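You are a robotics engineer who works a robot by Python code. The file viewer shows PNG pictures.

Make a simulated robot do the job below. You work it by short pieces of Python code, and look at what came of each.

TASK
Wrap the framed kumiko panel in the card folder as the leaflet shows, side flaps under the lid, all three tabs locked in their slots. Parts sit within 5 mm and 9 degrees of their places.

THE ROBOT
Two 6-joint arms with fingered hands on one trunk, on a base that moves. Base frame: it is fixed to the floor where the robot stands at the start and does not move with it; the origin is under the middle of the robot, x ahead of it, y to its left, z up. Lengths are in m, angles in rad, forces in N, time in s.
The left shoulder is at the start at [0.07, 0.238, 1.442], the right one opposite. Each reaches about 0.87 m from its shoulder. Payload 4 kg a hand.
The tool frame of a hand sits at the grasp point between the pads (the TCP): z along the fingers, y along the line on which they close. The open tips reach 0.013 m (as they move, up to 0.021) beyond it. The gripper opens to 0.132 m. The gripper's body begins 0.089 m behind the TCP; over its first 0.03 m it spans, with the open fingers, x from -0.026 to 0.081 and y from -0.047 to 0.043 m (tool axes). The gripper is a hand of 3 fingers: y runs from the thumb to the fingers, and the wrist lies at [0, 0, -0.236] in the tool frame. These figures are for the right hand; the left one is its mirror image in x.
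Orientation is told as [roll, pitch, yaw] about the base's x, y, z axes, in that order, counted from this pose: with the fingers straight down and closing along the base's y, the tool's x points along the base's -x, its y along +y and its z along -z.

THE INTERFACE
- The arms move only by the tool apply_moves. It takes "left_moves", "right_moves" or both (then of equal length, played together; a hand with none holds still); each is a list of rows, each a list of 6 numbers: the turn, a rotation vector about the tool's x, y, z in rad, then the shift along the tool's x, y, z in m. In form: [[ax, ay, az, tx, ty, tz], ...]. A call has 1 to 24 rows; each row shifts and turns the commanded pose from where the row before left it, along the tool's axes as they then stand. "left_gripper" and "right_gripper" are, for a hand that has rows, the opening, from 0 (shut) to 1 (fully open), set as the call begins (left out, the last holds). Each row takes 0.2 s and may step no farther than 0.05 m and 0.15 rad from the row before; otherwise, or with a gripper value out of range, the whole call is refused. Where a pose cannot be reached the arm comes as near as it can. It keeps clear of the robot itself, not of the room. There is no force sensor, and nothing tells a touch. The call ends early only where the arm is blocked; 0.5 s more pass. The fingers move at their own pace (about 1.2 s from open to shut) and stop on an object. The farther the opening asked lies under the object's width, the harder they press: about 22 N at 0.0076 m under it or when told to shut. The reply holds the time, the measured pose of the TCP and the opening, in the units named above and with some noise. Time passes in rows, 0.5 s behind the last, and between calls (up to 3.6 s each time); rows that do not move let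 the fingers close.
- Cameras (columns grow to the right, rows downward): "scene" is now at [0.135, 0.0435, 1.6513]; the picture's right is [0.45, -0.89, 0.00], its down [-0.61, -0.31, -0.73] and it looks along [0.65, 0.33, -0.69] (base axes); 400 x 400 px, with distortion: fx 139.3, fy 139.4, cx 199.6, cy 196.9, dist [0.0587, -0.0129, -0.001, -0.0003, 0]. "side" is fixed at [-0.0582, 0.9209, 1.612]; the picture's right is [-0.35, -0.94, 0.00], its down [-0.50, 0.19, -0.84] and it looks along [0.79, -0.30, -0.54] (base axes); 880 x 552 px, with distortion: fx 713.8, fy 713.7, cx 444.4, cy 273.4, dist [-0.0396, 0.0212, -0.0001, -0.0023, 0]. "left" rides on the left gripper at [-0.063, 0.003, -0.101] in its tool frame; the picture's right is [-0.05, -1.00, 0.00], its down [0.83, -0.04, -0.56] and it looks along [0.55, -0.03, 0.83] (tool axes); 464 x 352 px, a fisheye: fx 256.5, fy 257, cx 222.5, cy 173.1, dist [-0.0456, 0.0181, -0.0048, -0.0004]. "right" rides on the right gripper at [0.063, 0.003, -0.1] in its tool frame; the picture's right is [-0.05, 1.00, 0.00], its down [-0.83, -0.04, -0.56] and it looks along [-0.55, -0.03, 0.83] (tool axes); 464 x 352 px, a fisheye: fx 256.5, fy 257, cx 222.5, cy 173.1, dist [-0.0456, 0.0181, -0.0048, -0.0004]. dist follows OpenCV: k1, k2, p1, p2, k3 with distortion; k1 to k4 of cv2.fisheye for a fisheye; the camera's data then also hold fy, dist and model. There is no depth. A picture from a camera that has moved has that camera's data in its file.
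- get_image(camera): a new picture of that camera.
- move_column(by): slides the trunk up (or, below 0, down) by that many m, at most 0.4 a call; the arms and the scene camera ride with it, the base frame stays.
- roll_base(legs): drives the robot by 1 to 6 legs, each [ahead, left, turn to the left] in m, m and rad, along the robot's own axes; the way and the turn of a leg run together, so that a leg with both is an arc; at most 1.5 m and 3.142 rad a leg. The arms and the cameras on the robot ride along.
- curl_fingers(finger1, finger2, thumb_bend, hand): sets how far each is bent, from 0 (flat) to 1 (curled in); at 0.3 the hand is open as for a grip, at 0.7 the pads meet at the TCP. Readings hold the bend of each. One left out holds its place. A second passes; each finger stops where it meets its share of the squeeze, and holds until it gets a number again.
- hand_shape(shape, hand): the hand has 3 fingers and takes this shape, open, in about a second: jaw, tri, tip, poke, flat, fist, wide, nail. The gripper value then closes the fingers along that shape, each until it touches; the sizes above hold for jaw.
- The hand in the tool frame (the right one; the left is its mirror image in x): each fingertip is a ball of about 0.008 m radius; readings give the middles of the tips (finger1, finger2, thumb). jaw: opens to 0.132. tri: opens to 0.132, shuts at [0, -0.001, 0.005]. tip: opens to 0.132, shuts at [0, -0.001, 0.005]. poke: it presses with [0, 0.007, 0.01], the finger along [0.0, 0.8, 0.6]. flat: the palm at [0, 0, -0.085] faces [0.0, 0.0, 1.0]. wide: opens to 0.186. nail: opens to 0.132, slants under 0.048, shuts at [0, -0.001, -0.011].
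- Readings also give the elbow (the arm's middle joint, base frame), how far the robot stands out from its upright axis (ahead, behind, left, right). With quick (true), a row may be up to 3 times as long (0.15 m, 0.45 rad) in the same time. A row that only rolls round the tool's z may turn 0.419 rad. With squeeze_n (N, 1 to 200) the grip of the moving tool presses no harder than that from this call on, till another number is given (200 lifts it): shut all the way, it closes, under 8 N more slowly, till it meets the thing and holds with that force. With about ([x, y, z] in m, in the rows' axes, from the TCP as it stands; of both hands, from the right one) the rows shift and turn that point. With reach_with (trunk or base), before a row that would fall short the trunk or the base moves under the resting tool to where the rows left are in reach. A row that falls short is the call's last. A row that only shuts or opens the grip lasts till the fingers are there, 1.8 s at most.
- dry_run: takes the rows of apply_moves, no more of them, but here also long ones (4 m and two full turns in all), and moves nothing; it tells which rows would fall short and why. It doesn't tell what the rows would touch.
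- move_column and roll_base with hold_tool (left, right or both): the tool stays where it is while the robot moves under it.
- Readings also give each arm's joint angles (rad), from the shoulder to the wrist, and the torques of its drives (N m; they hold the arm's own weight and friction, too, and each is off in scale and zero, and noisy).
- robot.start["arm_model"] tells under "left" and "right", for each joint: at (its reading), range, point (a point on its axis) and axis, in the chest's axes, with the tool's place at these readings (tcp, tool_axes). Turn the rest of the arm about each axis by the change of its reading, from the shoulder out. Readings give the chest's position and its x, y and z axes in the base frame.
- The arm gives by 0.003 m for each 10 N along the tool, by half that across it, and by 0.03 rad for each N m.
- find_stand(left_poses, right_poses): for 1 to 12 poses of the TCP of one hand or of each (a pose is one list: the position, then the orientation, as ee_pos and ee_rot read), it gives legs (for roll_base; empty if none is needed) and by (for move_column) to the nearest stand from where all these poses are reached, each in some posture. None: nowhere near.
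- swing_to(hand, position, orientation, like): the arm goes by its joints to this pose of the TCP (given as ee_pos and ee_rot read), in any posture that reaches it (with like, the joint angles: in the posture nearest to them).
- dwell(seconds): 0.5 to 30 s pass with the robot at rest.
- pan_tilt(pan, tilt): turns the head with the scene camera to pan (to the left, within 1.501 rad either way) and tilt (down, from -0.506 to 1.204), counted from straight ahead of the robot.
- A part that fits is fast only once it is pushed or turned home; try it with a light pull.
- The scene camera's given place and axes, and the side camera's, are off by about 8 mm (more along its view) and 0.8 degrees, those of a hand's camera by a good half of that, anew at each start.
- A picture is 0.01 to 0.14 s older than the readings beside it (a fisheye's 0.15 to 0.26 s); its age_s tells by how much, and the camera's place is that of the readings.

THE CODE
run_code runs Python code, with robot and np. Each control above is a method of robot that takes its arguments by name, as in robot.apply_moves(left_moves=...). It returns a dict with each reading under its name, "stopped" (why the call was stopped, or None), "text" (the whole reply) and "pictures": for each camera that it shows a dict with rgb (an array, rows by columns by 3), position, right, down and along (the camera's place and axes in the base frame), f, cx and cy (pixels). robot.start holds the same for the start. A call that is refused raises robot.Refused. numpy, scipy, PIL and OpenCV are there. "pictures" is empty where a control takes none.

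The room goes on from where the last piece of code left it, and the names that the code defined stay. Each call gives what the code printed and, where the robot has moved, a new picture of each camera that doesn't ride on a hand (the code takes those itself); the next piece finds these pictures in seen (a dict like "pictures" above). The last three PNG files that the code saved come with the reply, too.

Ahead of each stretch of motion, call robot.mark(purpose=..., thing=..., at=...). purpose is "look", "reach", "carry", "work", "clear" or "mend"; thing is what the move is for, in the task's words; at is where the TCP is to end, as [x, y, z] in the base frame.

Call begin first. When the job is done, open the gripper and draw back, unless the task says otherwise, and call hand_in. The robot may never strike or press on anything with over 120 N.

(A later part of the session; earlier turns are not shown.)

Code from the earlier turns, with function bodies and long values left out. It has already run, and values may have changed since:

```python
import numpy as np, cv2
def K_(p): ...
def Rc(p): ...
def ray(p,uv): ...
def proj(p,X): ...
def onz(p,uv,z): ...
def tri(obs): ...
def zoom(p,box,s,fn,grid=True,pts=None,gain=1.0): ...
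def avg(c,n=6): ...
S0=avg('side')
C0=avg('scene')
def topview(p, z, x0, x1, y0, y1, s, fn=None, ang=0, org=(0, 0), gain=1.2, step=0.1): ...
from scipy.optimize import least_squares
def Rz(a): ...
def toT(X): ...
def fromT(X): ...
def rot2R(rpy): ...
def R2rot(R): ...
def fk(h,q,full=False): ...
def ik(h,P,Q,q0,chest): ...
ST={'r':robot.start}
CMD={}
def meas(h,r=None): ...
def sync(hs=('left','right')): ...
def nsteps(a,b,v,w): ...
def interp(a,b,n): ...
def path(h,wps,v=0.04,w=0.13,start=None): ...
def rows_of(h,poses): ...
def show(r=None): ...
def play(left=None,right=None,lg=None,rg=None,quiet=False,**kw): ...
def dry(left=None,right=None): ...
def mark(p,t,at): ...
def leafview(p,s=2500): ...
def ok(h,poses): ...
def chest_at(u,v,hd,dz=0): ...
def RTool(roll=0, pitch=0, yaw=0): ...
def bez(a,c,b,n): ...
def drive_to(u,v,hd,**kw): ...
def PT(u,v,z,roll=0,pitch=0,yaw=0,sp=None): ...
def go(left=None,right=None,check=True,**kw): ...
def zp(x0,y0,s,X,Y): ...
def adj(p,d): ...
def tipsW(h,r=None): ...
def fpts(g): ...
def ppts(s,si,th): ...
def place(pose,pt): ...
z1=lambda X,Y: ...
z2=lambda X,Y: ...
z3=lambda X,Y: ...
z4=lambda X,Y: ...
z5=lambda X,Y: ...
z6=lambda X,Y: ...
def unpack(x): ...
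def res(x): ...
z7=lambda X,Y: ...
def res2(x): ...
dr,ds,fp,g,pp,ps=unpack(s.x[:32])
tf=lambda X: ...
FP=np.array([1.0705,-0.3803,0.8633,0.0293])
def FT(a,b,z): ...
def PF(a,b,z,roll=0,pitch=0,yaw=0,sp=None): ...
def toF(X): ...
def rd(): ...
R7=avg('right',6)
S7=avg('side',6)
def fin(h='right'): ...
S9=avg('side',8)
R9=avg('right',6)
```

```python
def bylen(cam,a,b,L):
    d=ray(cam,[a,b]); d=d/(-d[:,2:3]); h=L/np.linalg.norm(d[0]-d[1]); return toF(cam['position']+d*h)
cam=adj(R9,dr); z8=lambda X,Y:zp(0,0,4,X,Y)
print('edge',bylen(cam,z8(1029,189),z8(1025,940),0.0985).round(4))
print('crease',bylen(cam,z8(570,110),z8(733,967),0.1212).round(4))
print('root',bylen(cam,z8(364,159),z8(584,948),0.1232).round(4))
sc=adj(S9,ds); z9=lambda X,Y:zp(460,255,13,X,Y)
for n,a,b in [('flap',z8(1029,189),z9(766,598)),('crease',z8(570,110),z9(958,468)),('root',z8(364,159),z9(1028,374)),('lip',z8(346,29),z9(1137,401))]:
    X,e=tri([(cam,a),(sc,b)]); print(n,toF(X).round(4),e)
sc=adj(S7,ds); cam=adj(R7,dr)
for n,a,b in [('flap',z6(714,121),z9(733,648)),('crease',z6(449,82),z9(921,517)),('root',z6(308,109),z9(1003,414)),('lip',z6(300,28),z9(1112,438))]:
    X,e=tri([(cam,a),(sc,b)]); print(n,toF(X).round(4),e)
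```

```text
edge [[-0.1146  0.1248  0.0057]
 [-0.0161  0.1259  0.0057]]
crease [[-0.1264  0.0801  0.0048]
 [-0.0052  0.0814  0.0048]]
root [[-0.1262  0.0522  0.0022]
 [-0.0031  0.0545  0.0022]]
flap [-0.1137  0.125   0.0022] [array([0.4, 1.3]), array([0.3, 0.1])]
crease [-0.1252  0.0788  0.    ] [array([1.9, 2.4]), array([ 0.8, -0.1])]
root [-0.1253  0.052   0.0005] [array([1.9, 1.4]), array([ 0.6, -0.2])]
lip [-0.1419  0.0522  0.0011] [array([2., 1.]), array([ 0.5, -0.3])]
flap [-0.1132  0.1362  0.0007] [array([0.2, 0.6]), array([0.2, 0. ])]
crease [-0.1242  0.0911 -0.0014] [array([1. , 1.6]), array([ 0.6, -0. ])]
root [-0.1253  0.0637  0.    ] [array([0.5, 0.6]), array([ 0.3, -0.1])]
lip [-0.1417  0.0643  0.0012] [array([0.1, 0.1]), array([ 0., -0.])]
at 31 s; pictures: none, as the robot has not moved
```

```python
mark('work','left side flap',PF(-0.063,0.105,0.012)[0])
go(right=[PF(-0.063,0.1145,0.003,roll=-7),PF(-0.063,0.1145,-0.005,roll=-7,sp=0.004),PF(-0.063,0.1095,-0.0048,roll=-7,sp=0.003),PF(-0.063,0.1075,0.001,roll=-7,sp=0.003),PF(-0.063,0.1035,0.012,roll=-7,sp=0.004)]); fin()
def look(n=3,rb=(0,0,464,352),sb=(440,200,600,320),g=1.3):
    R=avg('right',n); S=avg('side',n+1); zoom(R,rb,1200/(rb[2]-rb[0]),'a.png',gain=g); zoom(S,sb,1120/(sb[2]-sb[0]),'b.png',gain=1.5); return R,S
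R9,S9=look()
```

```text
left T [0.6891 0.1598 1.041 ] err mm [-1.6  1.1 -0.5] rot err [ 0.002 -0.003  0.   ] w 0.1318 q [-0.61  0.63  0.    2.26 -1.71  1.24 -1.37] elbow [0.39 0.46 1.21]
right T [ 1.0016 -0.2797  0.8742] err mm [-2.9 -1.  -1.1] rot err [-0.001  0.002  0.001] w 0.0188 q [ 0.48  0.08  0.    0.98 -0.05 -1.46 -1.64] elbow [ 0.69 -0.24  1.17]
t 33.4 stopped None
tcpF [-0.0659  0.1026  0.0109] cmdF [-0.063   0.1035  0.012 ] tips [[0.012, 0.017, -0.0111], [-0.012, 0.0167, -0.0109], [0.0001, -0.0196, -0.0115]] tq [17.72, 2.14, 0.03, 7.17, -0.12, -0.14, -0.03]
 tipsF [[-0.0779, 0.1208, 0.0199], [-0.0539, 0.1205, 0.0196], [-0.066, 0.0845, 0.0247]]
at 33 s; pictures: scene, side, a.png, b.png
```

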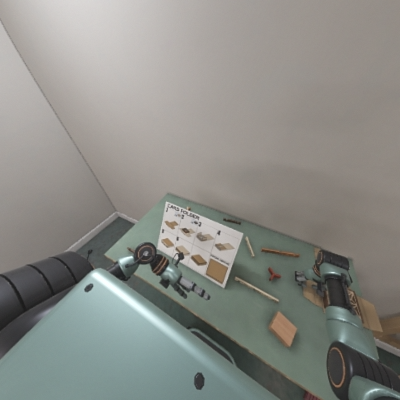

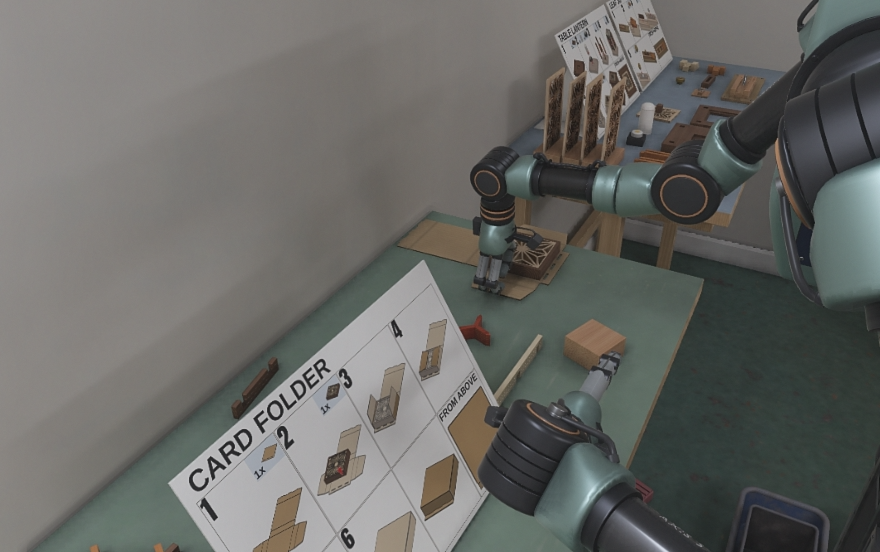

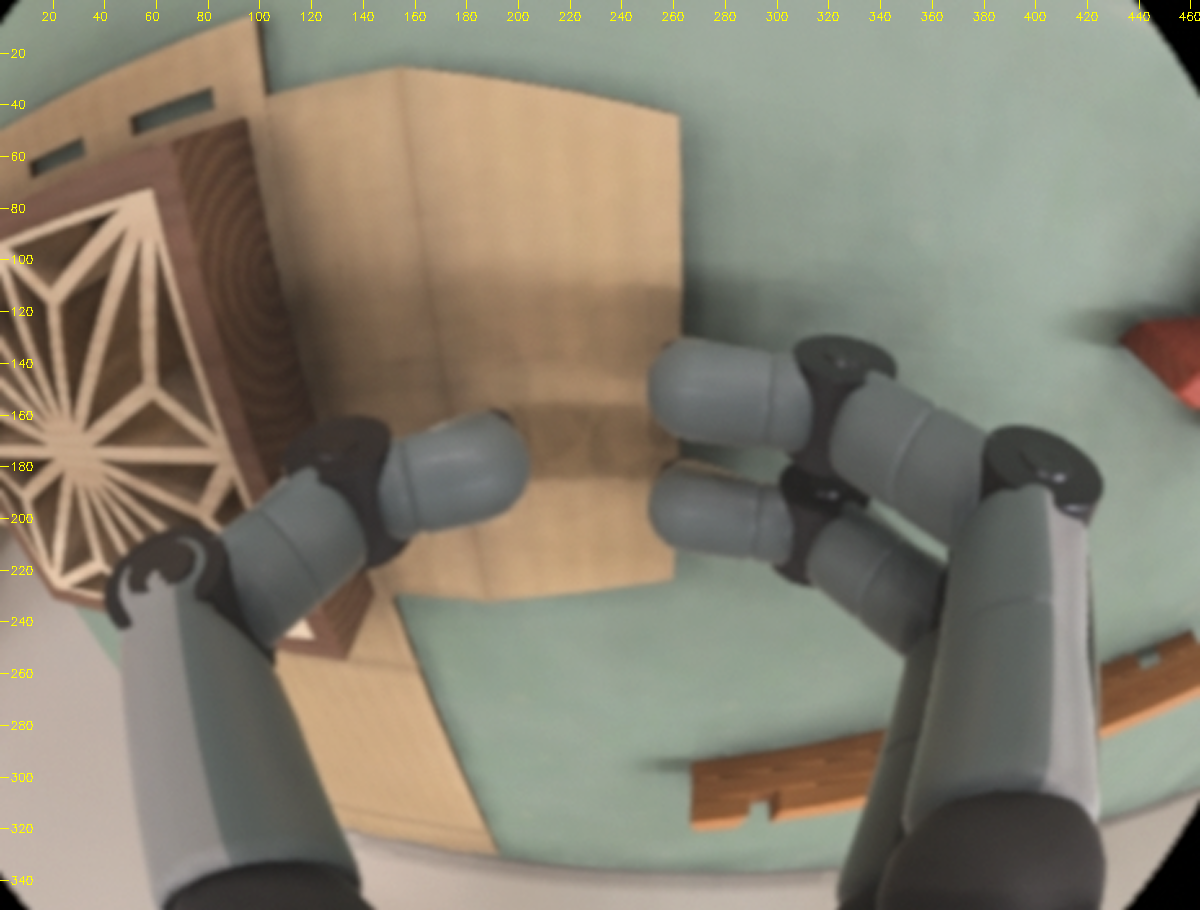

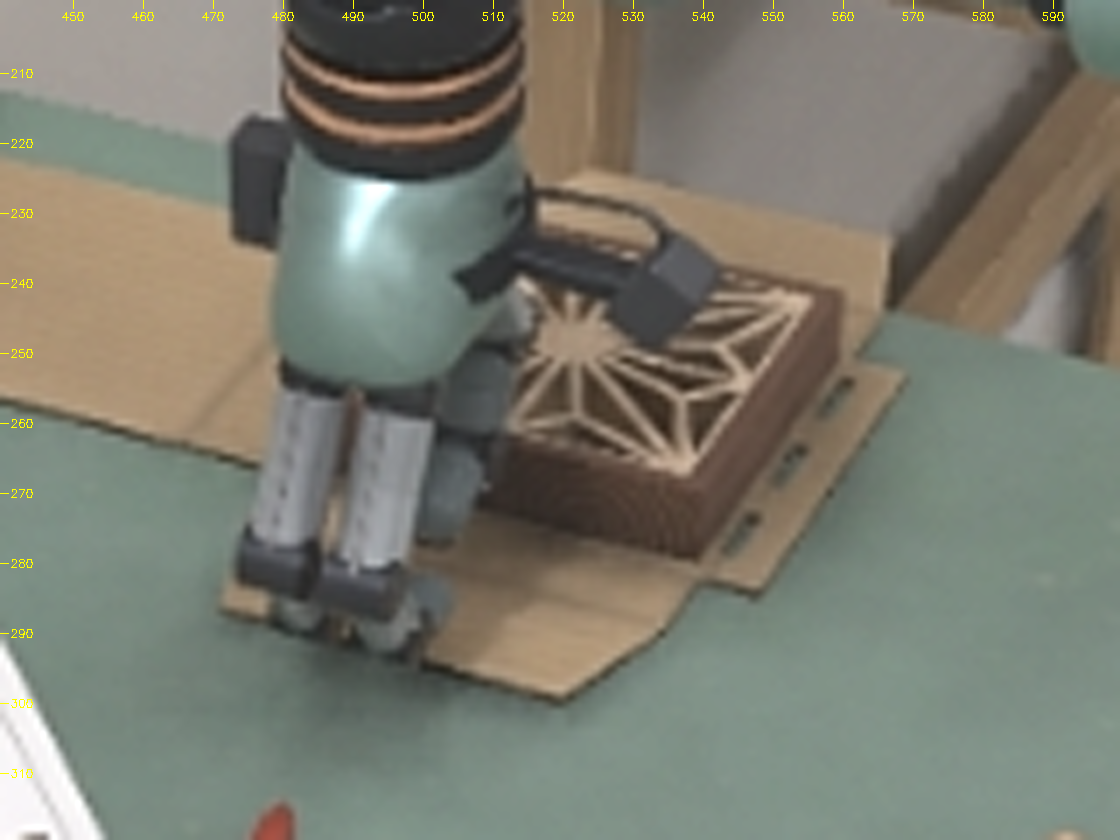

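```python
cam=adj(R9,dr); zz=lambda X,Y:zp(0,0,1200/464,X,Y)
for n,uv in [('lipL',zz(257,16)),('rootN',zz(268,96)),('rootF',zz(394,594)),('eL',zz(499,853))]: print(n,toF(onz(cam,uv,0.8633)).round(4))
print('edge',bylen(cam,zz(680,115),zz(675,578),0.0985).round(4)); print('crease',bylen(cam,zz(402,67),zz(490,601),0.1212).round(4))
# finger geometry in the tool frame
def intool(p,pose,uv,x):
    c=adj(p,dr); d=ray(c,uv)@pose[1]; o=(c['position']-pose[0])@pose[1]; t=(x-o[0])/d[:,0]; return (o+d*t[:,None]).round(4)
ps_=meas('right')
print('nail',intool(R9,ps_,[zz(846,356),zz(1043,462)],0.021), intool(R9,ps_,[zz(693,386)],0.012))
print('jaw',intool(R9,ps_,[(391,140),(416,186)],0.021),intool(R9,ps_,[(371.5,130.3)],0.012))
print('blue table',toT(tri([(S0,(490,165)),(C0,(244,171))])[0]).round(3))
ch=chest_at(0.55,-0.19,np.radians(-25),0)
q0=ST['r']
def test(h,P,Q,ch,q=None):
    q,e,pts=ik(h,P,Q,q if q is not None else ST['r'][h+'_joint angles'],ch)
    w=(pts[5]-ch[0])@ch[1]
    print(h,q.round(2),round(e,4),'elbowT',toT(pts[3]).round(2),'wristT',toT(pts[5]).round(2),'wristR',w.round(2)); return q
def tipPose(a,b,z,tip,roll=0,pitch=0,yaw=0,sp=None):
    t=PF(a,b,z,roll,pitch,yaw); o=(t[0]-t[1]@np.array(tip),t[1]); return o+(sp,) if sp else o
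for b,z,ro in [(0.13,0.005,-45),(0.10,0.04,-45),(0.06,0.04,-50),(0.02,0.035,-55)]:
    test('left',*tipPose(-0.063,b,z,(0,0.045,0.01),ro),ch)
for b,z,ro,ya in [(-0.095,0.008,40,15),(-0.15,-0.015,45,15),(-0.09,0.04,45,15),(-0.05,0.035,45,15)]:
    test('right',*tipPose(-0.075,b,z,(0,-0.04,0.01),ro,0,ya),ch)
```

```text
lipL [[-0.143   0.0452  0.    ]]
rootN [[-0.1265  0.0456  0.    ]]
rootF [[-0.0012  0.0475  0.    ]]
eL [[0.1891 0.0486 0.    ]]
edge [[-0.1153  0.1193  0.0037]
 [-0.0168  0.1204  0.0037]]
crease [[-0.1267  0.0745  0.0034]
 [-0.0055  0.0756  0.0034]]
nail [[ 0.021   0.0359 -0.0255]
 [ 0.021   0.0524 -0.0518]] [[ 0.012   0.0163 -0.0163]]
jaw [[ 0.021   0.0637 -0.0278]
 [ 0.021   0.0551 -0.0561]] [[ 0.012   0.0725 -0.0003]]
blue table [ 1.273 -0.825  0.835]
left [-0.11  0.08  0.    1.63 -2.32  1.2  -1.27] 0.0 elbowT [0.72 0.02 1.12] wristT [ 1.   -0.11  1.07] wristR [ 0.37  0.26 -0.37]
left [-0.08  0.    0.    1.71 -2.42  1.29 -1.19] 0.0 elbowT [ 0.71 -0.01  1.12] wristT [ 1.   -0.14  1.11] wristR [ 0.39  0.24 -0.33]
left [-0.05 -0.06  0.    1.63 -2.39  1.23 -1.25] 0.0 elbowT [ 0.72 -0.03  1.12] wristT [ 1.   -0.16  1.1 ] wristR [ 0.4   0.22 -0.35]
left [-0.01 -0.11  0.    1.52 -2.33  1.16 -1.33] 0.0 elbowT [ 0.72 -0.05  1.12] wristT [ 1.   -0.19  1.08] wristR [ 0.41  0.19 -0.36]
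right [ 0.89 -0.11  0.    0.19  0.48 -1.5  -2.32] 0.0114 elbowT [ 0.77 -0.52  1.27] wristT [ 1.02 -0.59  1.09] wristR [ 0.6  -0.17 -0.35]
right [ 0.88 -0.02  0.    0.19  0.55 -1.48 -2.41] 0.0411 elbowT [ 0.75 -0.54  1.26] wristT [ 0.99 -0.65  1.08] wristR [ 0.6  -0.23 -0.36]
right [ 0.93 -0.1   0.    0.19  0.55 -1.6  -2.31] 0.0092 elbowT [ 0.77 -0.52  1.28] wristT [ 1.03 -0.61  1.11] wristR [ 0.61 -0.18 -0.33]
right [ 0.91 -0.16  0.    0.19  0.54 -1.57 -2.28] 0.0041 elbowT [ 0.77 -0.5   1.27] wristT [ 1.03 -0.57  1.1 ] wristR [ 0.6  -0.14 -0.34]
at 33 s; pictures: none, as the robot has not moved
```

```python
FP=np.r_[FT(-0.0005,-0.0172,0),FP[3]+0.010]; print(FP)
for dz in (0,-0.07):
  ch=chest_at(0.55,-0.19,np.radians(-25),dz)
  for b,z,ro,pi in [(-0.078,0.008,40,-20),(-0.14,-0.015,45,-25),(-0.08,0.04,45,-20),(-0.035,0.035,45,-20),(-0.02,0.035,50,-15)]:
    test('right',*tipPose(-0.068,b,z,(0,-0.04,0.01),ro,pi,0),ch,[0.6,0,0,0.9,0.4,-1.4,-2])
ch=chest_at(0.55,-0.19,np.radians(-25),0)
chn=(np.array(ST['r']['chest position']),np.array(ST['r']['chest axes']).T)
chn=chest_at(0.4452,0.0316,0)
def ride(pose,frm,to): return (to[0]+to[1]@frm[1].T@(pose[0]-frm[0]),to[1]@frm[1].T@pose[1])
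Rr=tipPose(-0.09,-0.085,0.09,(0,-0.04,0.01),40,-20); Lr=tipPose(-0.11,0.17,0.13,(0,0.04,0.0),-45,0)
for h,t in (('left',Lr),('right',Rr)):
    test(h,*t,ch); tn=ride(t,ch,chn); print(' now at T',toT(tn[0]).round(3)); test(h,*tn,chn)
```

```text
[ 1.0705041  -0.39750727  0.8633      0.0393    ]
right [ 0.42 -0.05  0.    0.96  0.73 -1.48 -2.26] 0.0 elbowT [ 0.66 -0.49  1.16] wristT [ 0.94 -0.61  1.07] wristR [ 0.53 -0.22 -0.37]
right [ 0.78  0.08  0.    0.19  0.97 -1.31 -2.73] 0.0002 elbowT [ 0.72 -0.56  1.24] wristT [ 0.93 -0.69  1.03] wristR [ 0.55 -0.29 -0.41]
right [ 0.45 -0.01  0.    0.99  0.82 -1.58 -2.24] 0.0 elbowT [ 0.66 -0.5   1.17] wristT [ 0.94 -0.63  1.09] wristR [ 0.54 -0.23 -0.35]
right [ 0.37 -0.1   0.    1.07  0.75 -1.57 -2.2 ] 0.0 elbowT [ 0.65 -0.47  1.16] wristT [ 0.94 -0.58  1.09] wristR [ 0.52 -0.19 -0.35]
right [ 0.46 -0.1   0.    0.91  0.78 -1.6  -2.18] 0.0 elbowT [ 0.68 -0.48  1.17] wristT [ 0.96 -0.58  1.08] wristR [ 0.54 -0.18 -0.36]
right [ 0.37 -0.05  0.    1.25  0.72 -1.66 -2.1 ] 0.0 elbowT [ 0.65 -0.48  1.08] wristT [ 0.94 -0.61  1.07] wristR [ 0.53 -0.22 -0.3 ]
right [ 0.5   0.1   0.    0.92  0.95 -1.58 -2.35] 0.0 elbowT [ 0.66 -0.54  1.11] wristT [ 0.93 -0.69  1.03] wristR [ 0.55 -0.29 -0.34]
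right [ 0.42 -0.02  0.    1.25  0.83 -1.74 -2.06] 0.0 elbowT [ 0.65 -0.5   1.09] wristT [ 0.94 -0.63  1.09] wristR [ 0.54 -0.23 -0.28]
right [ 0.35 -0.11  0.    1.33  0.74 -1.73 -2.04] 0.0 elbowT [ 0.65 -0.46  1.08] wristT [ 0.94 -0.58  1.09] wristR [ 0.52 -0.19 -0.28]
right [ 0.42 -0.12  0.    1.2   0.79 -1.78 -2.  ] 0.0 elbowT [ 0.67 -0.47  1.09] wristT [ 0.96 -0.58  1.08] wristR [ 0.54 -0.18 -0.29]
left [-0.27  0.12  0.    2.13 -2.36  1.42 -0.98] 0.0 elbowT [0.67 0.05 1.13] wristT [ 0.95 -0.09  1.19] wristR [ 0.32  0.26 -0.25]
 now at T [0.842 0.139 1.022]
left [-0.27  0.12  0.    2.13 -2.36  1.42 -0.98] 0.0 elbowT [0.45 0.3  1.13] wristT [0.77 0.29 1.19] wristR [ 0.32  0.26 -0.25]
right [ 0.32 -0.02  0.    1.37  0.75 -1.72 -2.06] 0.0 elbowT [ 0.63 -0.48  1.15] wristT [ 0.92 -0.62  1.15] wristR [ 0.51 -0.23 -0.29]
 now at T [ 0.942 -0.037  0.985]
right [ 0.32 -0.02  0.    1.37  0.75 -1.72 -2.06] 0.0 elbowT [ 0.64 -0.2   1.15] wristT [ 0.96 -0.2   1.15] wristR [ 0.51 -0.23 -0.29]
at 33 s; pictures: none, as the robot has not moved
```

```python
Rr=tipPose(-0.09,-0.05,0.09,(0,-0.045,0.01),35,-20)
test('right',*Rr,chn); test('right',*Rr,ch)
mark('reach','card folder (hold it down)',Rr[0])
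r=go(right=[PF(-0.066,0.112,0.05,roll=0,sp=0.02),PF(-0.075,0.07,0.10,roll=14,pitch=-8),Rr],rg=0.65)
if r:
    r=drive_to(0.55,-0.19,np.radians(-25),hold_tool='right'); show(); fin()
```

```text
right [ 0.39  0.71  0.    0.92  1.35 -1.48 -2.21] 0.0 elbowT [ 0.63 -0.42  1.23] wristT [ 0.91 -0.56  1.17] wristR [ 0.46 -0.59 -0.27]
right [ 0.22 -0.16  0.    1.53  0.54 -1.72 -2.03] 0.0 elbowT [ 0.62 -0.43  1.14] wristT [ 0.91 -0.56  1.17] wristR [ 0.48 -0.18 -0.27]
left T [0.6894 0.1574 1.0411] err mm [-1.3 -1.4 -0.4] rot err [ 0.002 -0.003  0.   ] w 0.1318 q [-0.61  0.63  0.    2.26 -1.71  1.24 -1.37] elbow [0.39 0.46 1.21]
right T [ 0.9689 -0.4215  0.9823] err mm [-0.8 -1.1 -3. ] rot err [0.004 0.002 0.004] w 0.0861 q [ 0.37  0.72  0.    0.94  1.36 -1.48 -2.21] elbow [ 0.63 -0.42  1.22]
t 36.3 stopped None
base T [ 0.5466 -0.1917  0.    ] -24.29 None
left T [ 0.8253 -0.175   1.0415] err mm [0. 0. 0.] rot err [0. 0. 0.] w 0.1318 q [-0.61  0.63  0.    2.26 -1.71  1.24 -1.37] elbow [0.68 0.22 1.21]
right T [ 0.9724 -0.4154  0.9823] err mm [0. 0. 0.] rot err [0. 0. 0.] w 0.0861 q [ 0.21 -0.16  0.    1.55  0.54 -1.72 -2.03] elbow [ 0.62 -0.43  1.14]
t 41.9 stopped None
tcpF [-0.0987 -0.014   0.119 ] cmdF [-0.0987 -0.014   0.119 ] tips [[0.0122, 0.0509, 0.005], [-0.0125, 0.0509, 0.0049], [-0.0004, -0.0526, 0.0052]] tq [13.85, -4.28, 0.16, 6.94, 0.57, -0.03, 0.02]
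 tipsF [[-0.1188, 0.0306, 0.1384], [-0.0955, 0.0306, 0.1468], [-0.0866, -0.0541, 0.0868]]
at 42 s; pictures: scene, side
```

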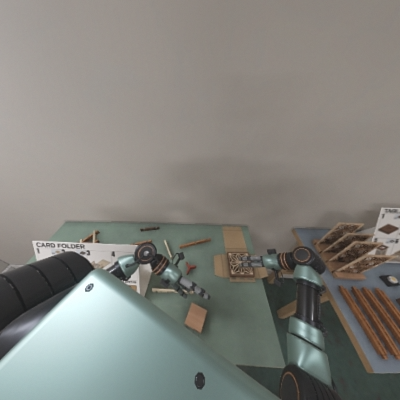

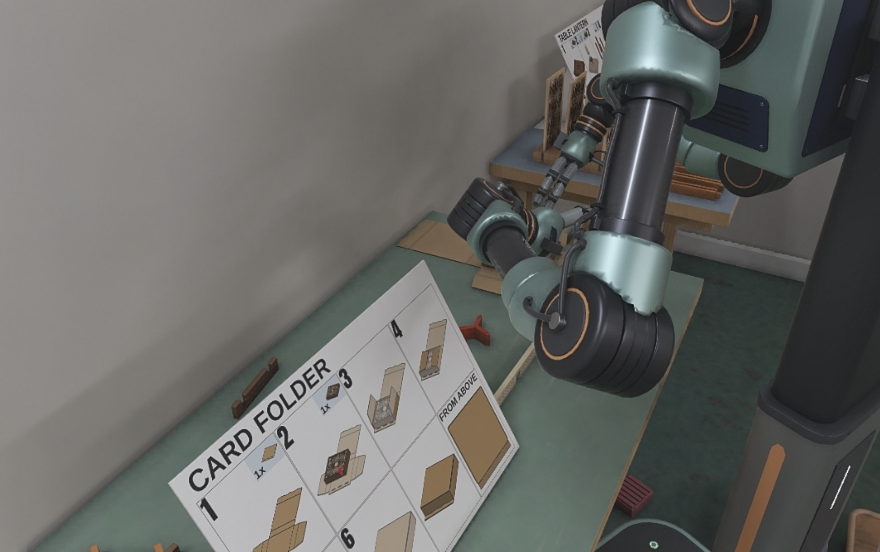

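```python
cam=adj(R7,dr)
print('Y piece',toF(onz(cam,[z6(1108,302),z6(1275,165),z6(1290,322),z6(1312,440),z6(1185,335)],0.860)).round(3),toF(onz(cam,[z6(1180,345),z6(1290,322),z6(1312,440),z6(1340,190)],0.885)).round(3))
r=robot.hand_shape(shape='nail',hand='left'); ST['r']=r
LT=(0,0.041,-0.002); RTH=(0,-0.0526,0.005)
Lh=tipPose(-0.063,0.160,0.04,LT,-40); Rh=tipPose(-0.075,-0.082,0.035,RTH,40,-20)
mid=(0.5*(CMD['left'][0]+Lh[0])+[0,0,0.03],interp(CMD['left'],Lh,2)[0][1])
pl=bez(CMD['left'],mid[0],Lh,9); pr=interp(CMD['right'],Rh,9)
print(ok('left',pl)[:200]); print(ok('right',pr)[:200])
```

```text
Y piece [[-0.077  0.238 -0.003]
 [-0.115  0.283 -0.003]
 [-0.077  0.298 -0.003]
 [-0.043  0.322 -0.003]
 [-0.071  0.262 -0.003]] [[-0.078  0.24   0.022]
 [-0.085  0.271  0.022]
 [-0.057  0.29   0.022]
 [-0.115  0.28   0.022]]
every row is in reach
left fingertips at the last pose, as now bent (base frame): [[0.913, 0.491, 0.877], [0.895, 0.474, 0.877], [0.981, 0.399, 0.973]]
every row is in reach
right fingertips at the last pose, as now bent (base frame): [[0.994, 0.316, 0.958], [1.01, 0.331, 0.966], [1.073, 0.28, 0.901]]
at 43 s; pictures: scene, side
```

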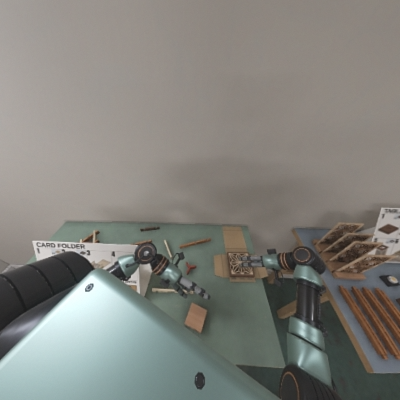

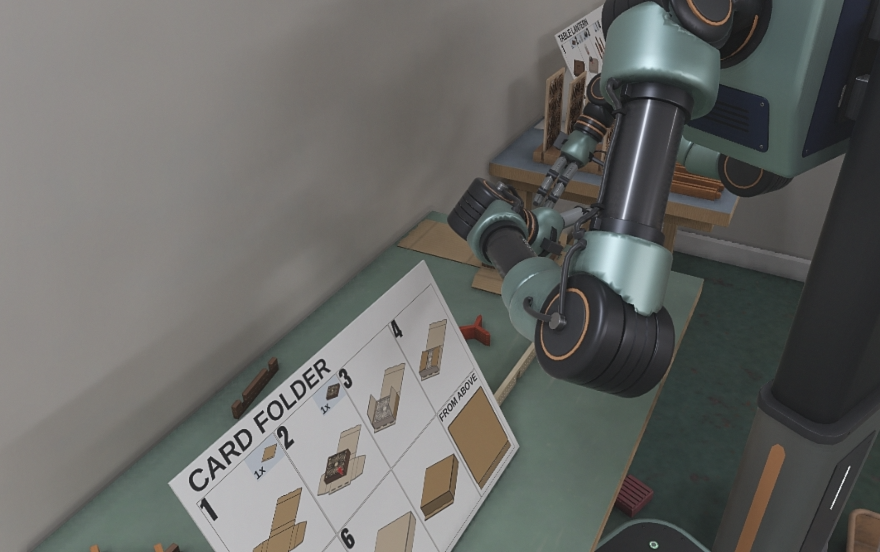

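```python
assert 'short' not in ok('left',pl) and 'short' not in ok('right',pr)
mark('reach','left side flap',Lh[0])
play(pl,pr,lg=0.5); fin('left'); fin('right')
R10=avg('right',4); L10=avg('left',4); PL10=meas('left'); PR10=meas('right'); TL10=tipsW('left')
zoom(R10,(0,0,464,352),3,'a.png',gain=1.2,pts=proj(adj(R10,dr),tipsW('right'))); zoom(L10,(0,0,464,352),3,'b.png',gain=1.2,pts=proj(L10,tipsW('left')))
```

```text
left T [ 1.0021 -0.2745  0.9271] err mm [-0.4 -1.7 -1. ] rot err [ 0.002  0.003 -0.002] w 0.066 q [-0.12  0.03  0.    1.76 -2.48  1.33 -1.16] elbow [0.71 0.01 1.12]
right T [ 0.9822 -0.4464  0.9345] err mm [-2.3 -0.6  0.8] rot err [-0.     0.003  0.003] w 0.0861 q [ 0.32 -0.05  0.    1.22  0.72 -1.59 -2.16] elbow [ 0.64 -0.48  1.15]
t 45.2 stopped None
tcpF [-0.0635  0.1256  0.0638] cmdF [-0.063   0.1273  0.0648] tips [[-0.0116, 0.0412, 0.001], [0.0114, 0.0416, 0.0007], [-0.0006, -0.0424, -0.0001]] tq [6.77, -0.26, -0.03, 8.88, 0.35, -0.3, -0.16]
 tipsF [[-0.0519, 0.1565, 0.0366], [-0.0749, 0.1571, 0.0366], [-0.0629, 0.0931, 0.0911]]
tcpF [-0.0902 -0.0454  0.0712] cmdF [-0.0879 -0.0449  0.0704] tips [[0.0122, 0.0509, 0.005], [-0.0125, 0.0509, 0.0049], [-0.0004, -0.0526, 0.0052]] tq [14.8, -2.03, -0.04, 7.26, 0.5, -0.15, 0.03]
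 tipsF [[-0.1116, -0.0033, 0.0942], [-0.0884, -0.0033, 0.1027], [-0.0769, -0.0823, 0.0358]]
at 45 s; pictures: scene, side, a.png, b.png
```

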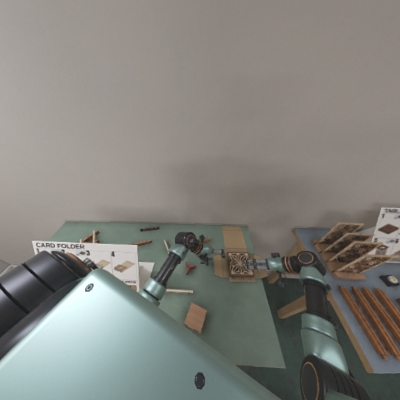

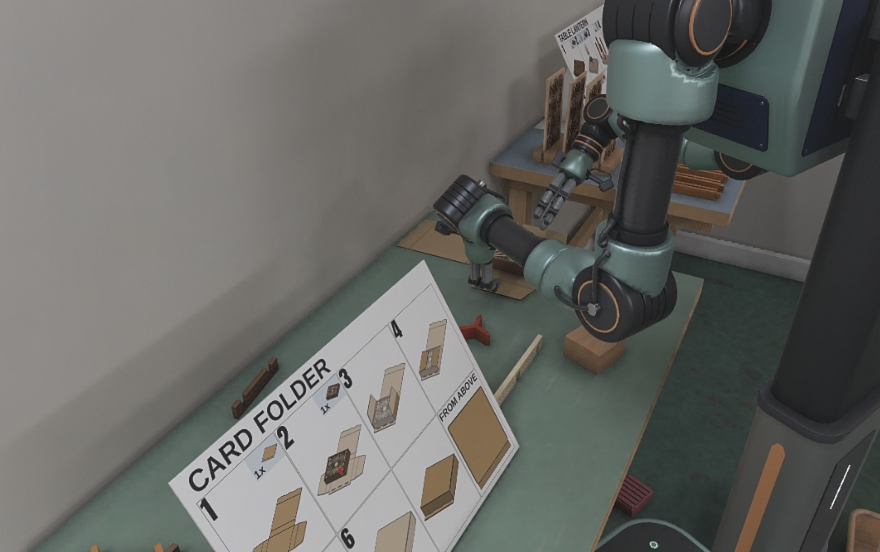

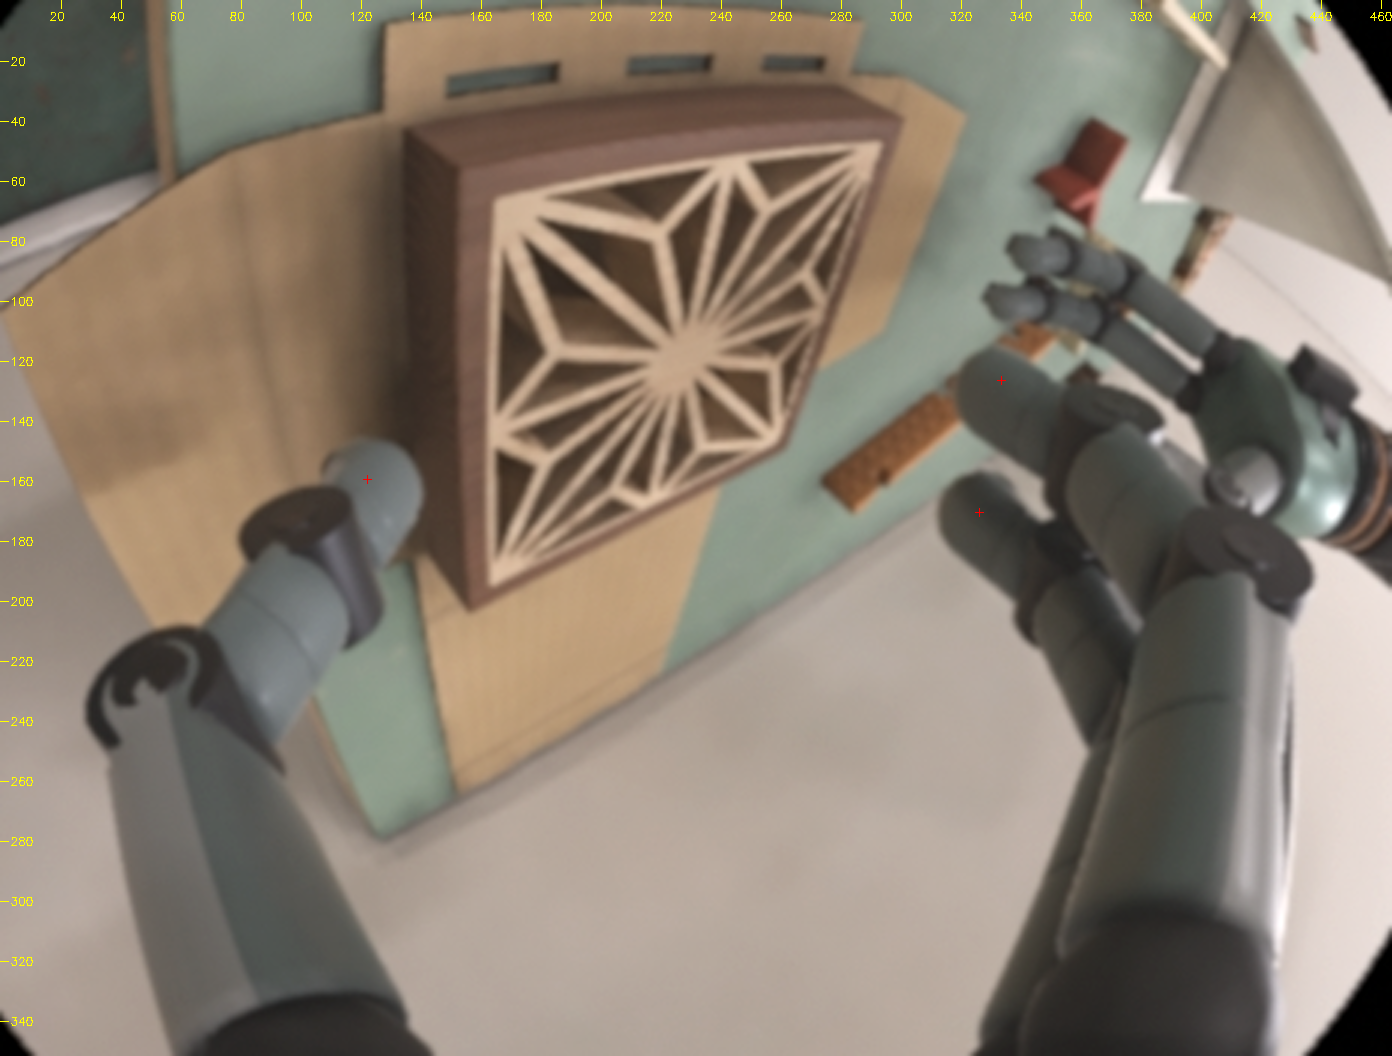

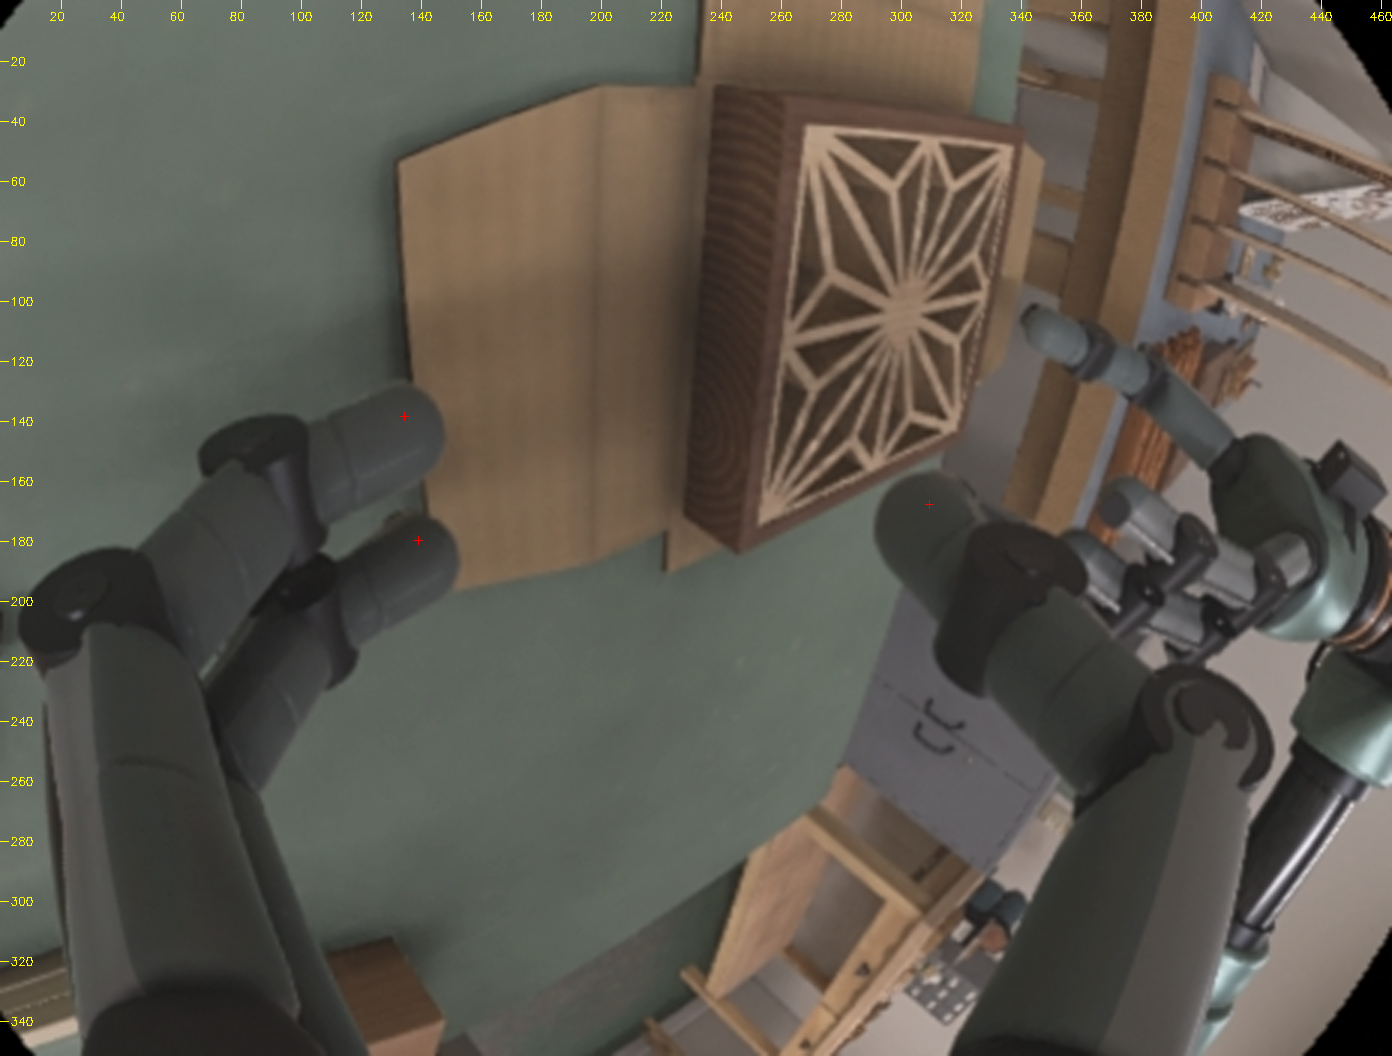

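```python
FM={'lipR':(-0.1415,-0.0638,0),'lipL':(-0.1415,0.0638,0),'rnR':(-0.1255,-0.0638,0),'rnL':(-0.1255,0.0638,0),'rfR':(-0.002,-0.0638,0),'rfL':(-0.002,0.0638,0),'eR':(0.186,-0.0638,0),'eL':(0.186,0.0638,0),'cnR':(-0.125,-0.091,0)}
PM=ppts(0.1192,0.1059,0.023)
def fitall(views,fp0,pp0,dl0=np.zeros(6),sl=(0.004,0.008),tips=None):
    def f(x):
        fp_=np.r_[x[0:2],0.8633,x[2]]; pp_=np.r_[x[3:5],0.8633+0.023,x[5]]; d={'right':dr+x[6:12],'left':dl0+x[12:18]}; o=[]
        for h,p,of,op in views:
            c=adj(p,d[h])
            for k,uv in of.items(): o+=list((proj(c,place(fp_,FM[k]))[0]-uv)/0.7)
            for k,uv in op.items(): o+=list((proj(c,place(pp_,PM[k]))[0]-uv)/0.7)
        if tips: o+=list(((proj(adj(tips[0],d['left']),tips[1])-tips[2])/3).ravel())
        return np.r_[o,x[6:9]/0.0012,x[9:12]/0.004,x[12:15]/sl[0],x[15:18]/sl[1]]
    s=least_squares(f,np.r_[fp0[0],fp0[1],fp0[3],pp0[0],pp0[1],pp0[3],np.zeros(12)],x_scale=0.01,loss='soft_l1',f_scale=2); x=s.x
    fp_=np.r_[x[0:2],0.8633,x[2]]; pp_=np.r_[x[3:5],0.8863,x[5]]
    print('folder',fp_.round(4),'panel rel',(Rz(-fp_[3])@(pp_[:3]-fp_[:3])).round(4),np.degrees(pp_[3]-fp_[3]).round(2),'rms',np.sqrt(np.mean(s.fun**2)).round(2)); print('dr+',x[6:12].round(4),'dl',(dl0+x[12:18]).round(4))
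    return fp_,pp_,dl0+x[12:18],dr+x[6:12]
Z=lambda **k:{n:z6(*v) for n,v in k.items()}
vR=('right',R10,Z(lipR=(386,25),lipL=(862,22),rnR=(385,112),rnL=(852,75),cnR=(232,150),eR=(460,795),eL=(663,672)),Z(NR=(461,164),NL=(903,119),FL=(786,447),FR=(471,611),iNR=(495,201),iNL=(883,141),iFL=(777,440),iFR=(488,587),bNR=(403,130),bNL=(838,85)))
vL=('left',L10,Z(lipL=(668,571),rnL=(668,532),rfL=(699,87)),Z(FL=(782,96),FR=(1023,128),NR=(961,441),NL=(739,555),iFL=(806,125),iFR=(1014,145),iNR=(952,432),iNL=(758,525),bFL=(714,86),bNL=(684,514)))
FP,PP,dl,dr_=fitall([vR,vL],FP,np.r_[FT(-0.0636,0,0.023),FP[3]],tips=(L10,TL10,np.array([z6(397,435),z6(414,559),z6(925,522)])))
cl=adj(L10,dl); cr=adj(R10,dr_)
for n,a,b in [('flap far',z6(400,161),z6(884,331)),('crease near',z6(590,563),z6(903,77))]:
    X,e=tri([(cl,a),(cr,b)]); print(n,toF(X).round(4),e)
print('tips seen by right cam',toF(tri([(cl,z6(414,559)),(cr,z6(1024,251))])[0]).round(4),toF(tri([(cl,z6(397,435)),(cr,z6(1000,302))])[0]).round(4))
fin('left')
dro=dr; dr=dl; print(intool(L10,PL10,[z6(255,440),z6(92,590)],-0.0195),intool(L10,PL10,[z6(397,435)],-0.012)); dr=dro
```

```text
folder [ 1.0695 -0.3942  0.8633  0.0429] panel rel [-0.0619 -0.0003  0.023 ] 0.17 rms 0.79
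dr+ [ 0.0004 -0.0006  0.0008  0.0023 -0.0001  0.0016] dl [ 0.001  -0.0035  0.0031 -0.0033 -0.002  -0.0055]
flap far [-0.0149  0.1362  0.002 ] [array([-0.3,  0.6]), array([-0.2,  0.3])]
crease near [-0.125   0.0916 -0.0006] [array([ 0. , -0.2]), array([ 0.2, -0.1])]
tips seen by right cam [-0.0739  0.1526  0.0358] [-0.0505  0.1522  0.0359]
tcpF [-0.0622  0.1225  0.0638] cmdF [-0.0617  0.1242  0.0648] tips [[-0.0116, 0.0412, 0.001], [0.0114, 0.0416, 0.0007], [-0.0006, -0.0424, -0.0001]] tq [6.77, -0.26, -0.03, 8.88, 0.35, -0.3, -0.16]
 tipsF [[-0.0505, 0.1534, 0.0366], [-0.0735, 0.154, 0.0366], [-0.0617, 0.09, 0.0911]]
[[-0.0195  0.0548 -0.0162]
 [-0.0195  0.0606 -0.0487]] [[-0.012   0.04   -0.0002]]
at 45 s; pictures: none, as the robot has not moved
```

```python
LT=(0,0.0414,0.0008)
mark('reach','left side flap',tipPose(-0.063,0.149,0.004,LT,-33)[0])
go(left=[tipPose(-0.063,0.150,0.012,LT,-33,sp=0.01),tipPose(-0.063,0.150,0.0045,LT,-33,sp=0.003)],right=[tipPose(-0.068,-0.081,0.015,RTH,40,-20,sp=0.008),tipPose(-0.068,-0.081,0.0055,RTH,40,-20,sp=0.0035)])
fin('left');fin('right')
def look2(n=3,rb=(0,0,464,352),lb=(0,0,464,352),g=1.25):
    R=avg('right',n); L=avg('left',n); zoom(R,rb,1160/(rb[2]-rb[0]),'a.png',gain=g); zoom(L,lb,1160/(lb[2]-lb[0]),'b.png',gain=g*1.15); return R,L
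R11,L11=look2()
```

```text
left T [ 1.002  -0.2815  0.8919] err mm [ 0.4 -0.2  0.9] rot err [-0.004  0.001 -0.003] w 0.066 q [-0.08 -0.05  0.    1.65 -2.66  1.32 -1.17] elbow [ 0.71 -0.02  1.12]
right T [ 0.9886 -0.442   0.9072] err mm [-2.  -0.5  3. ] rot err [-0.01  -0.     0.001] w 0.0866 q [ 0.36 -0.06  0.    1.08  0.7  -1.51 -2.22] elbow [ 0.65 -0.48  1.15]
t 47.8 stopped None
tcpF [-0.0626  0.1155  0.0286] cmdF [-0.063   0.1157  0.0277] tips [[-0.0116, 0.0412, 0.001], [0.0114, 0.0416, 0.0007], [-0.0006, -0.0424, -0.0001]] tq [7.96, -1.3, 0.3, 8.85, 0.25, -0.18, 0.01]
 tipsF [[-0.0509, 0.1494, 0.0052], [-0.0739, 0.15, 0.0052], [-0.0621, 0.0801, 0.0519]]
tcpF [-0.0829 -0.0443  0.0439] cmdF [-0.0809 -0.0439  0.0409] tips [[0.0122, 0.0509, 0.005], [-0.0125, 0.0509, 0.0049], [0.0007, -0.0508, 0.0039]] tq [11.82, -2.3, -0.04, 4.76, -0.18, 0.06, 0.06]
 tipsF [[-0.1043, -0.0019, 0.0665], [-0.0811, -0.0019, 0.075], [-0.0713, -0.081, 0.0105]]
at 48 s; pictures: scene, side, a.png, b.png
```

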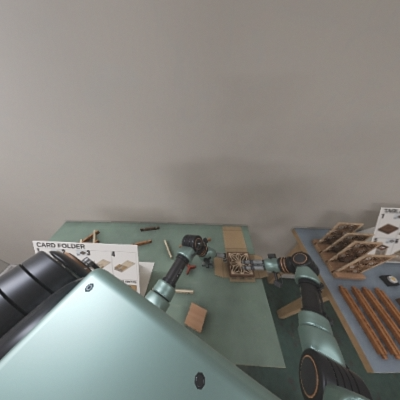

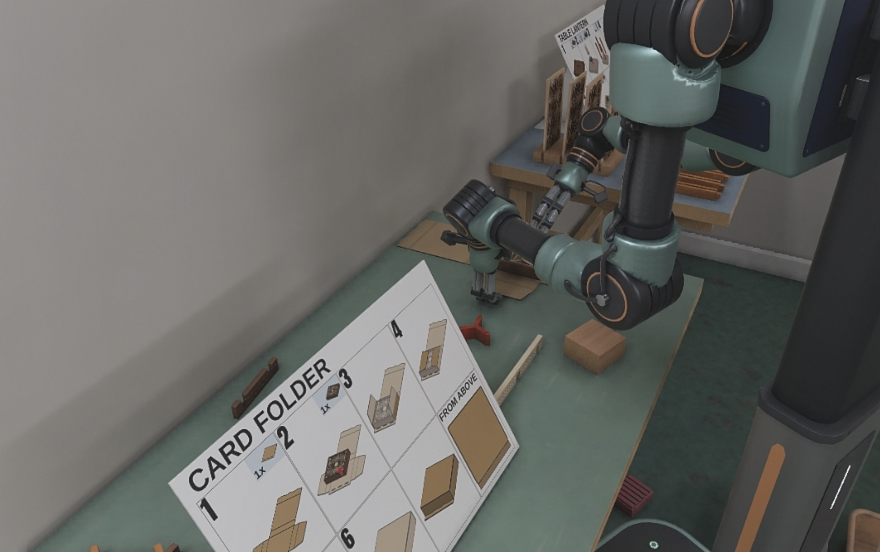

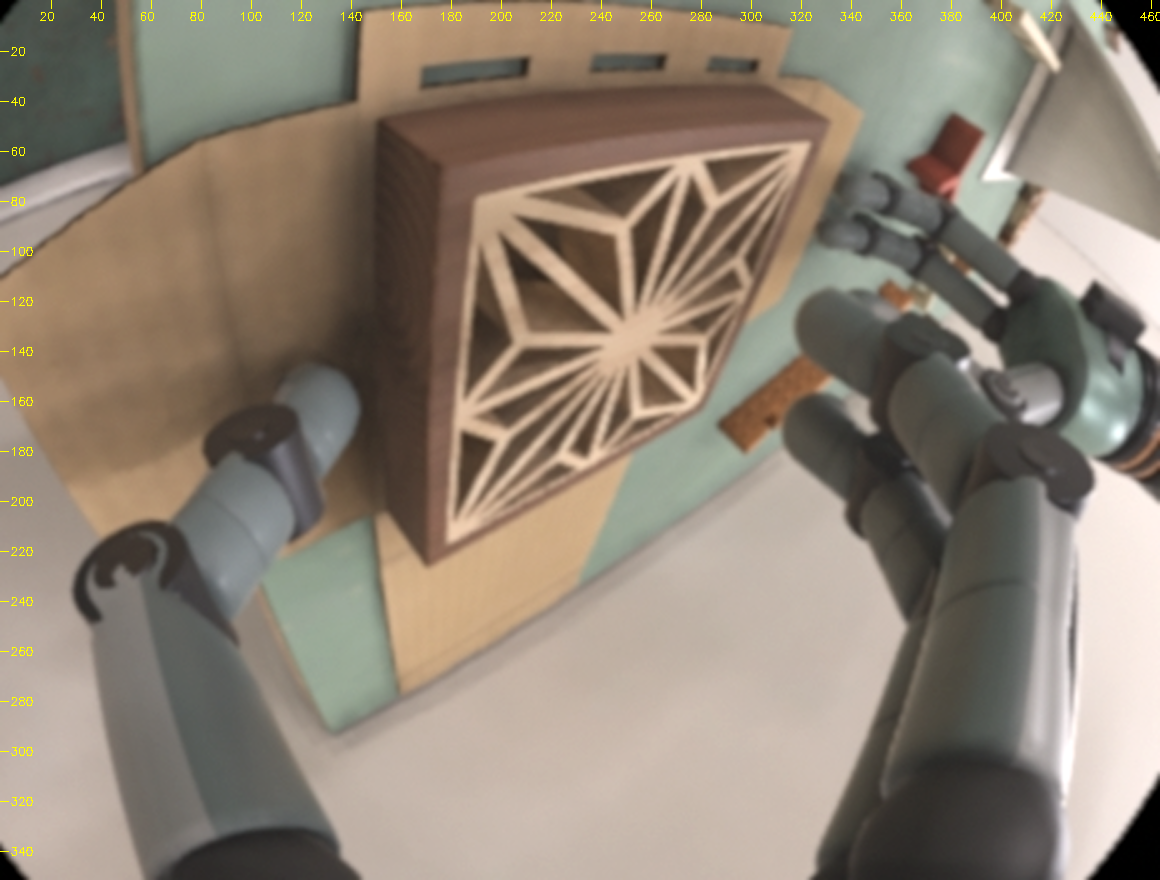

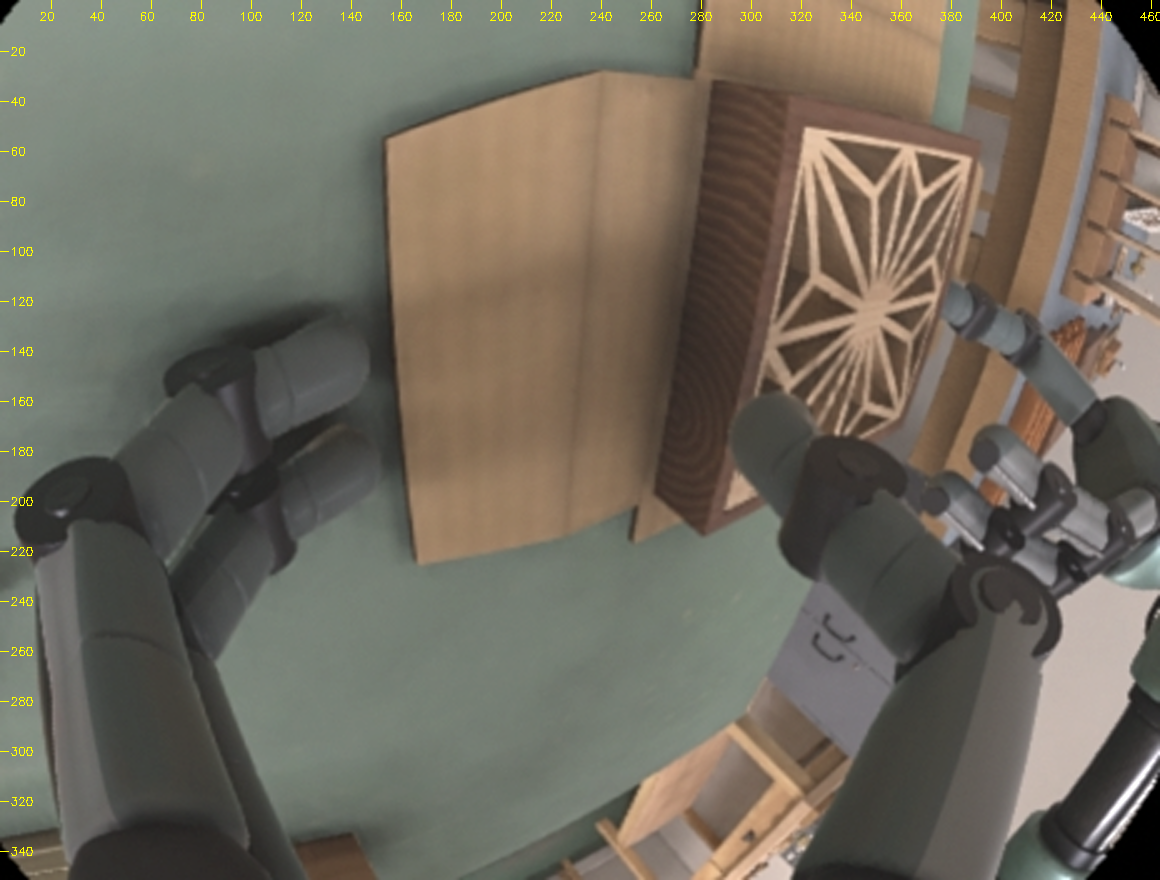

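```python
def arcL(th,dl_,sp=0.004):
    t=np.radians(th); return tipPose(-0.063,0.064+0.072*np.cos(t)+0.008-dl_,0.004+0.072*np.sin(t),LT,-33,sp=sp)
mark('work','left side wall',arcL(22,0.003)[0])
go(left=[arcL(0,0.002,0.003),arcL(4,0.0025,0.003),arcL(10,0.003),arcL(16,0.003),arcL(22,0.0035)])
fin('left');fin('right')
R11,L11=look2()
```

```text
left T [ 1.0018 -0.2962  0.9177] err mm [-0.4 -0.1  0.2] rot err [-0.004  0.001 -0.003] w 0.066 q [-0.06 -0.1   0.    1.71 -2.72  1.4  -1.14] elbow [ 0.71 -0.03  1.12]
right T [ 0.9905 -0.4416  0.909 ] err mm [-0.  -0.1  4.8] rot err [-0.009 -0.     0.   ] w 0.0871 q [ 0.36 -0.06  0.    1.08  0.7  -1.51 -2.22] elbow [ 0.65 -0.48  1.15]
t 50.5 stopped None
tcpF [-0.0634  0.1009  0.0544] cmdF [-0.063   0.101   0.0542] tips [[-0.0116, 0.0412, 0.001], [0.0114, 0.0416, 0.0007], [-0.0006, -0.0424, -0.0001]] tq [8.64, -1.54, 0.71, 8.29, 0.33, -0.27, -0.04]
 tipsF [[-0.0518, 0.1347, 0.031], [-0.0748, 0.1353, 0.031], [-0.0629, 0.0654, 0.0777]]
tcpF [-0.0809 -0.044   0.0457] cmdF [-0.0809 -0.0439  0.0409] tips [[0.0122, 0.0509, 0.005], [-0.0125, 0.0509, 0.0049], [-0.0001, -0.0522, 0.0037]] tq [12.5, -0.39, 0.05, 4.68, -0.57, 0.35, 0.02]
 tipsF [[-0.1023, -0.0016, 0.0683], [-0.0791, -0.0016, 0.0768], [-0.0684, -0.0819, 0.0119]]
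at 51 s; pictures: scene, side, a.png, b.png
```

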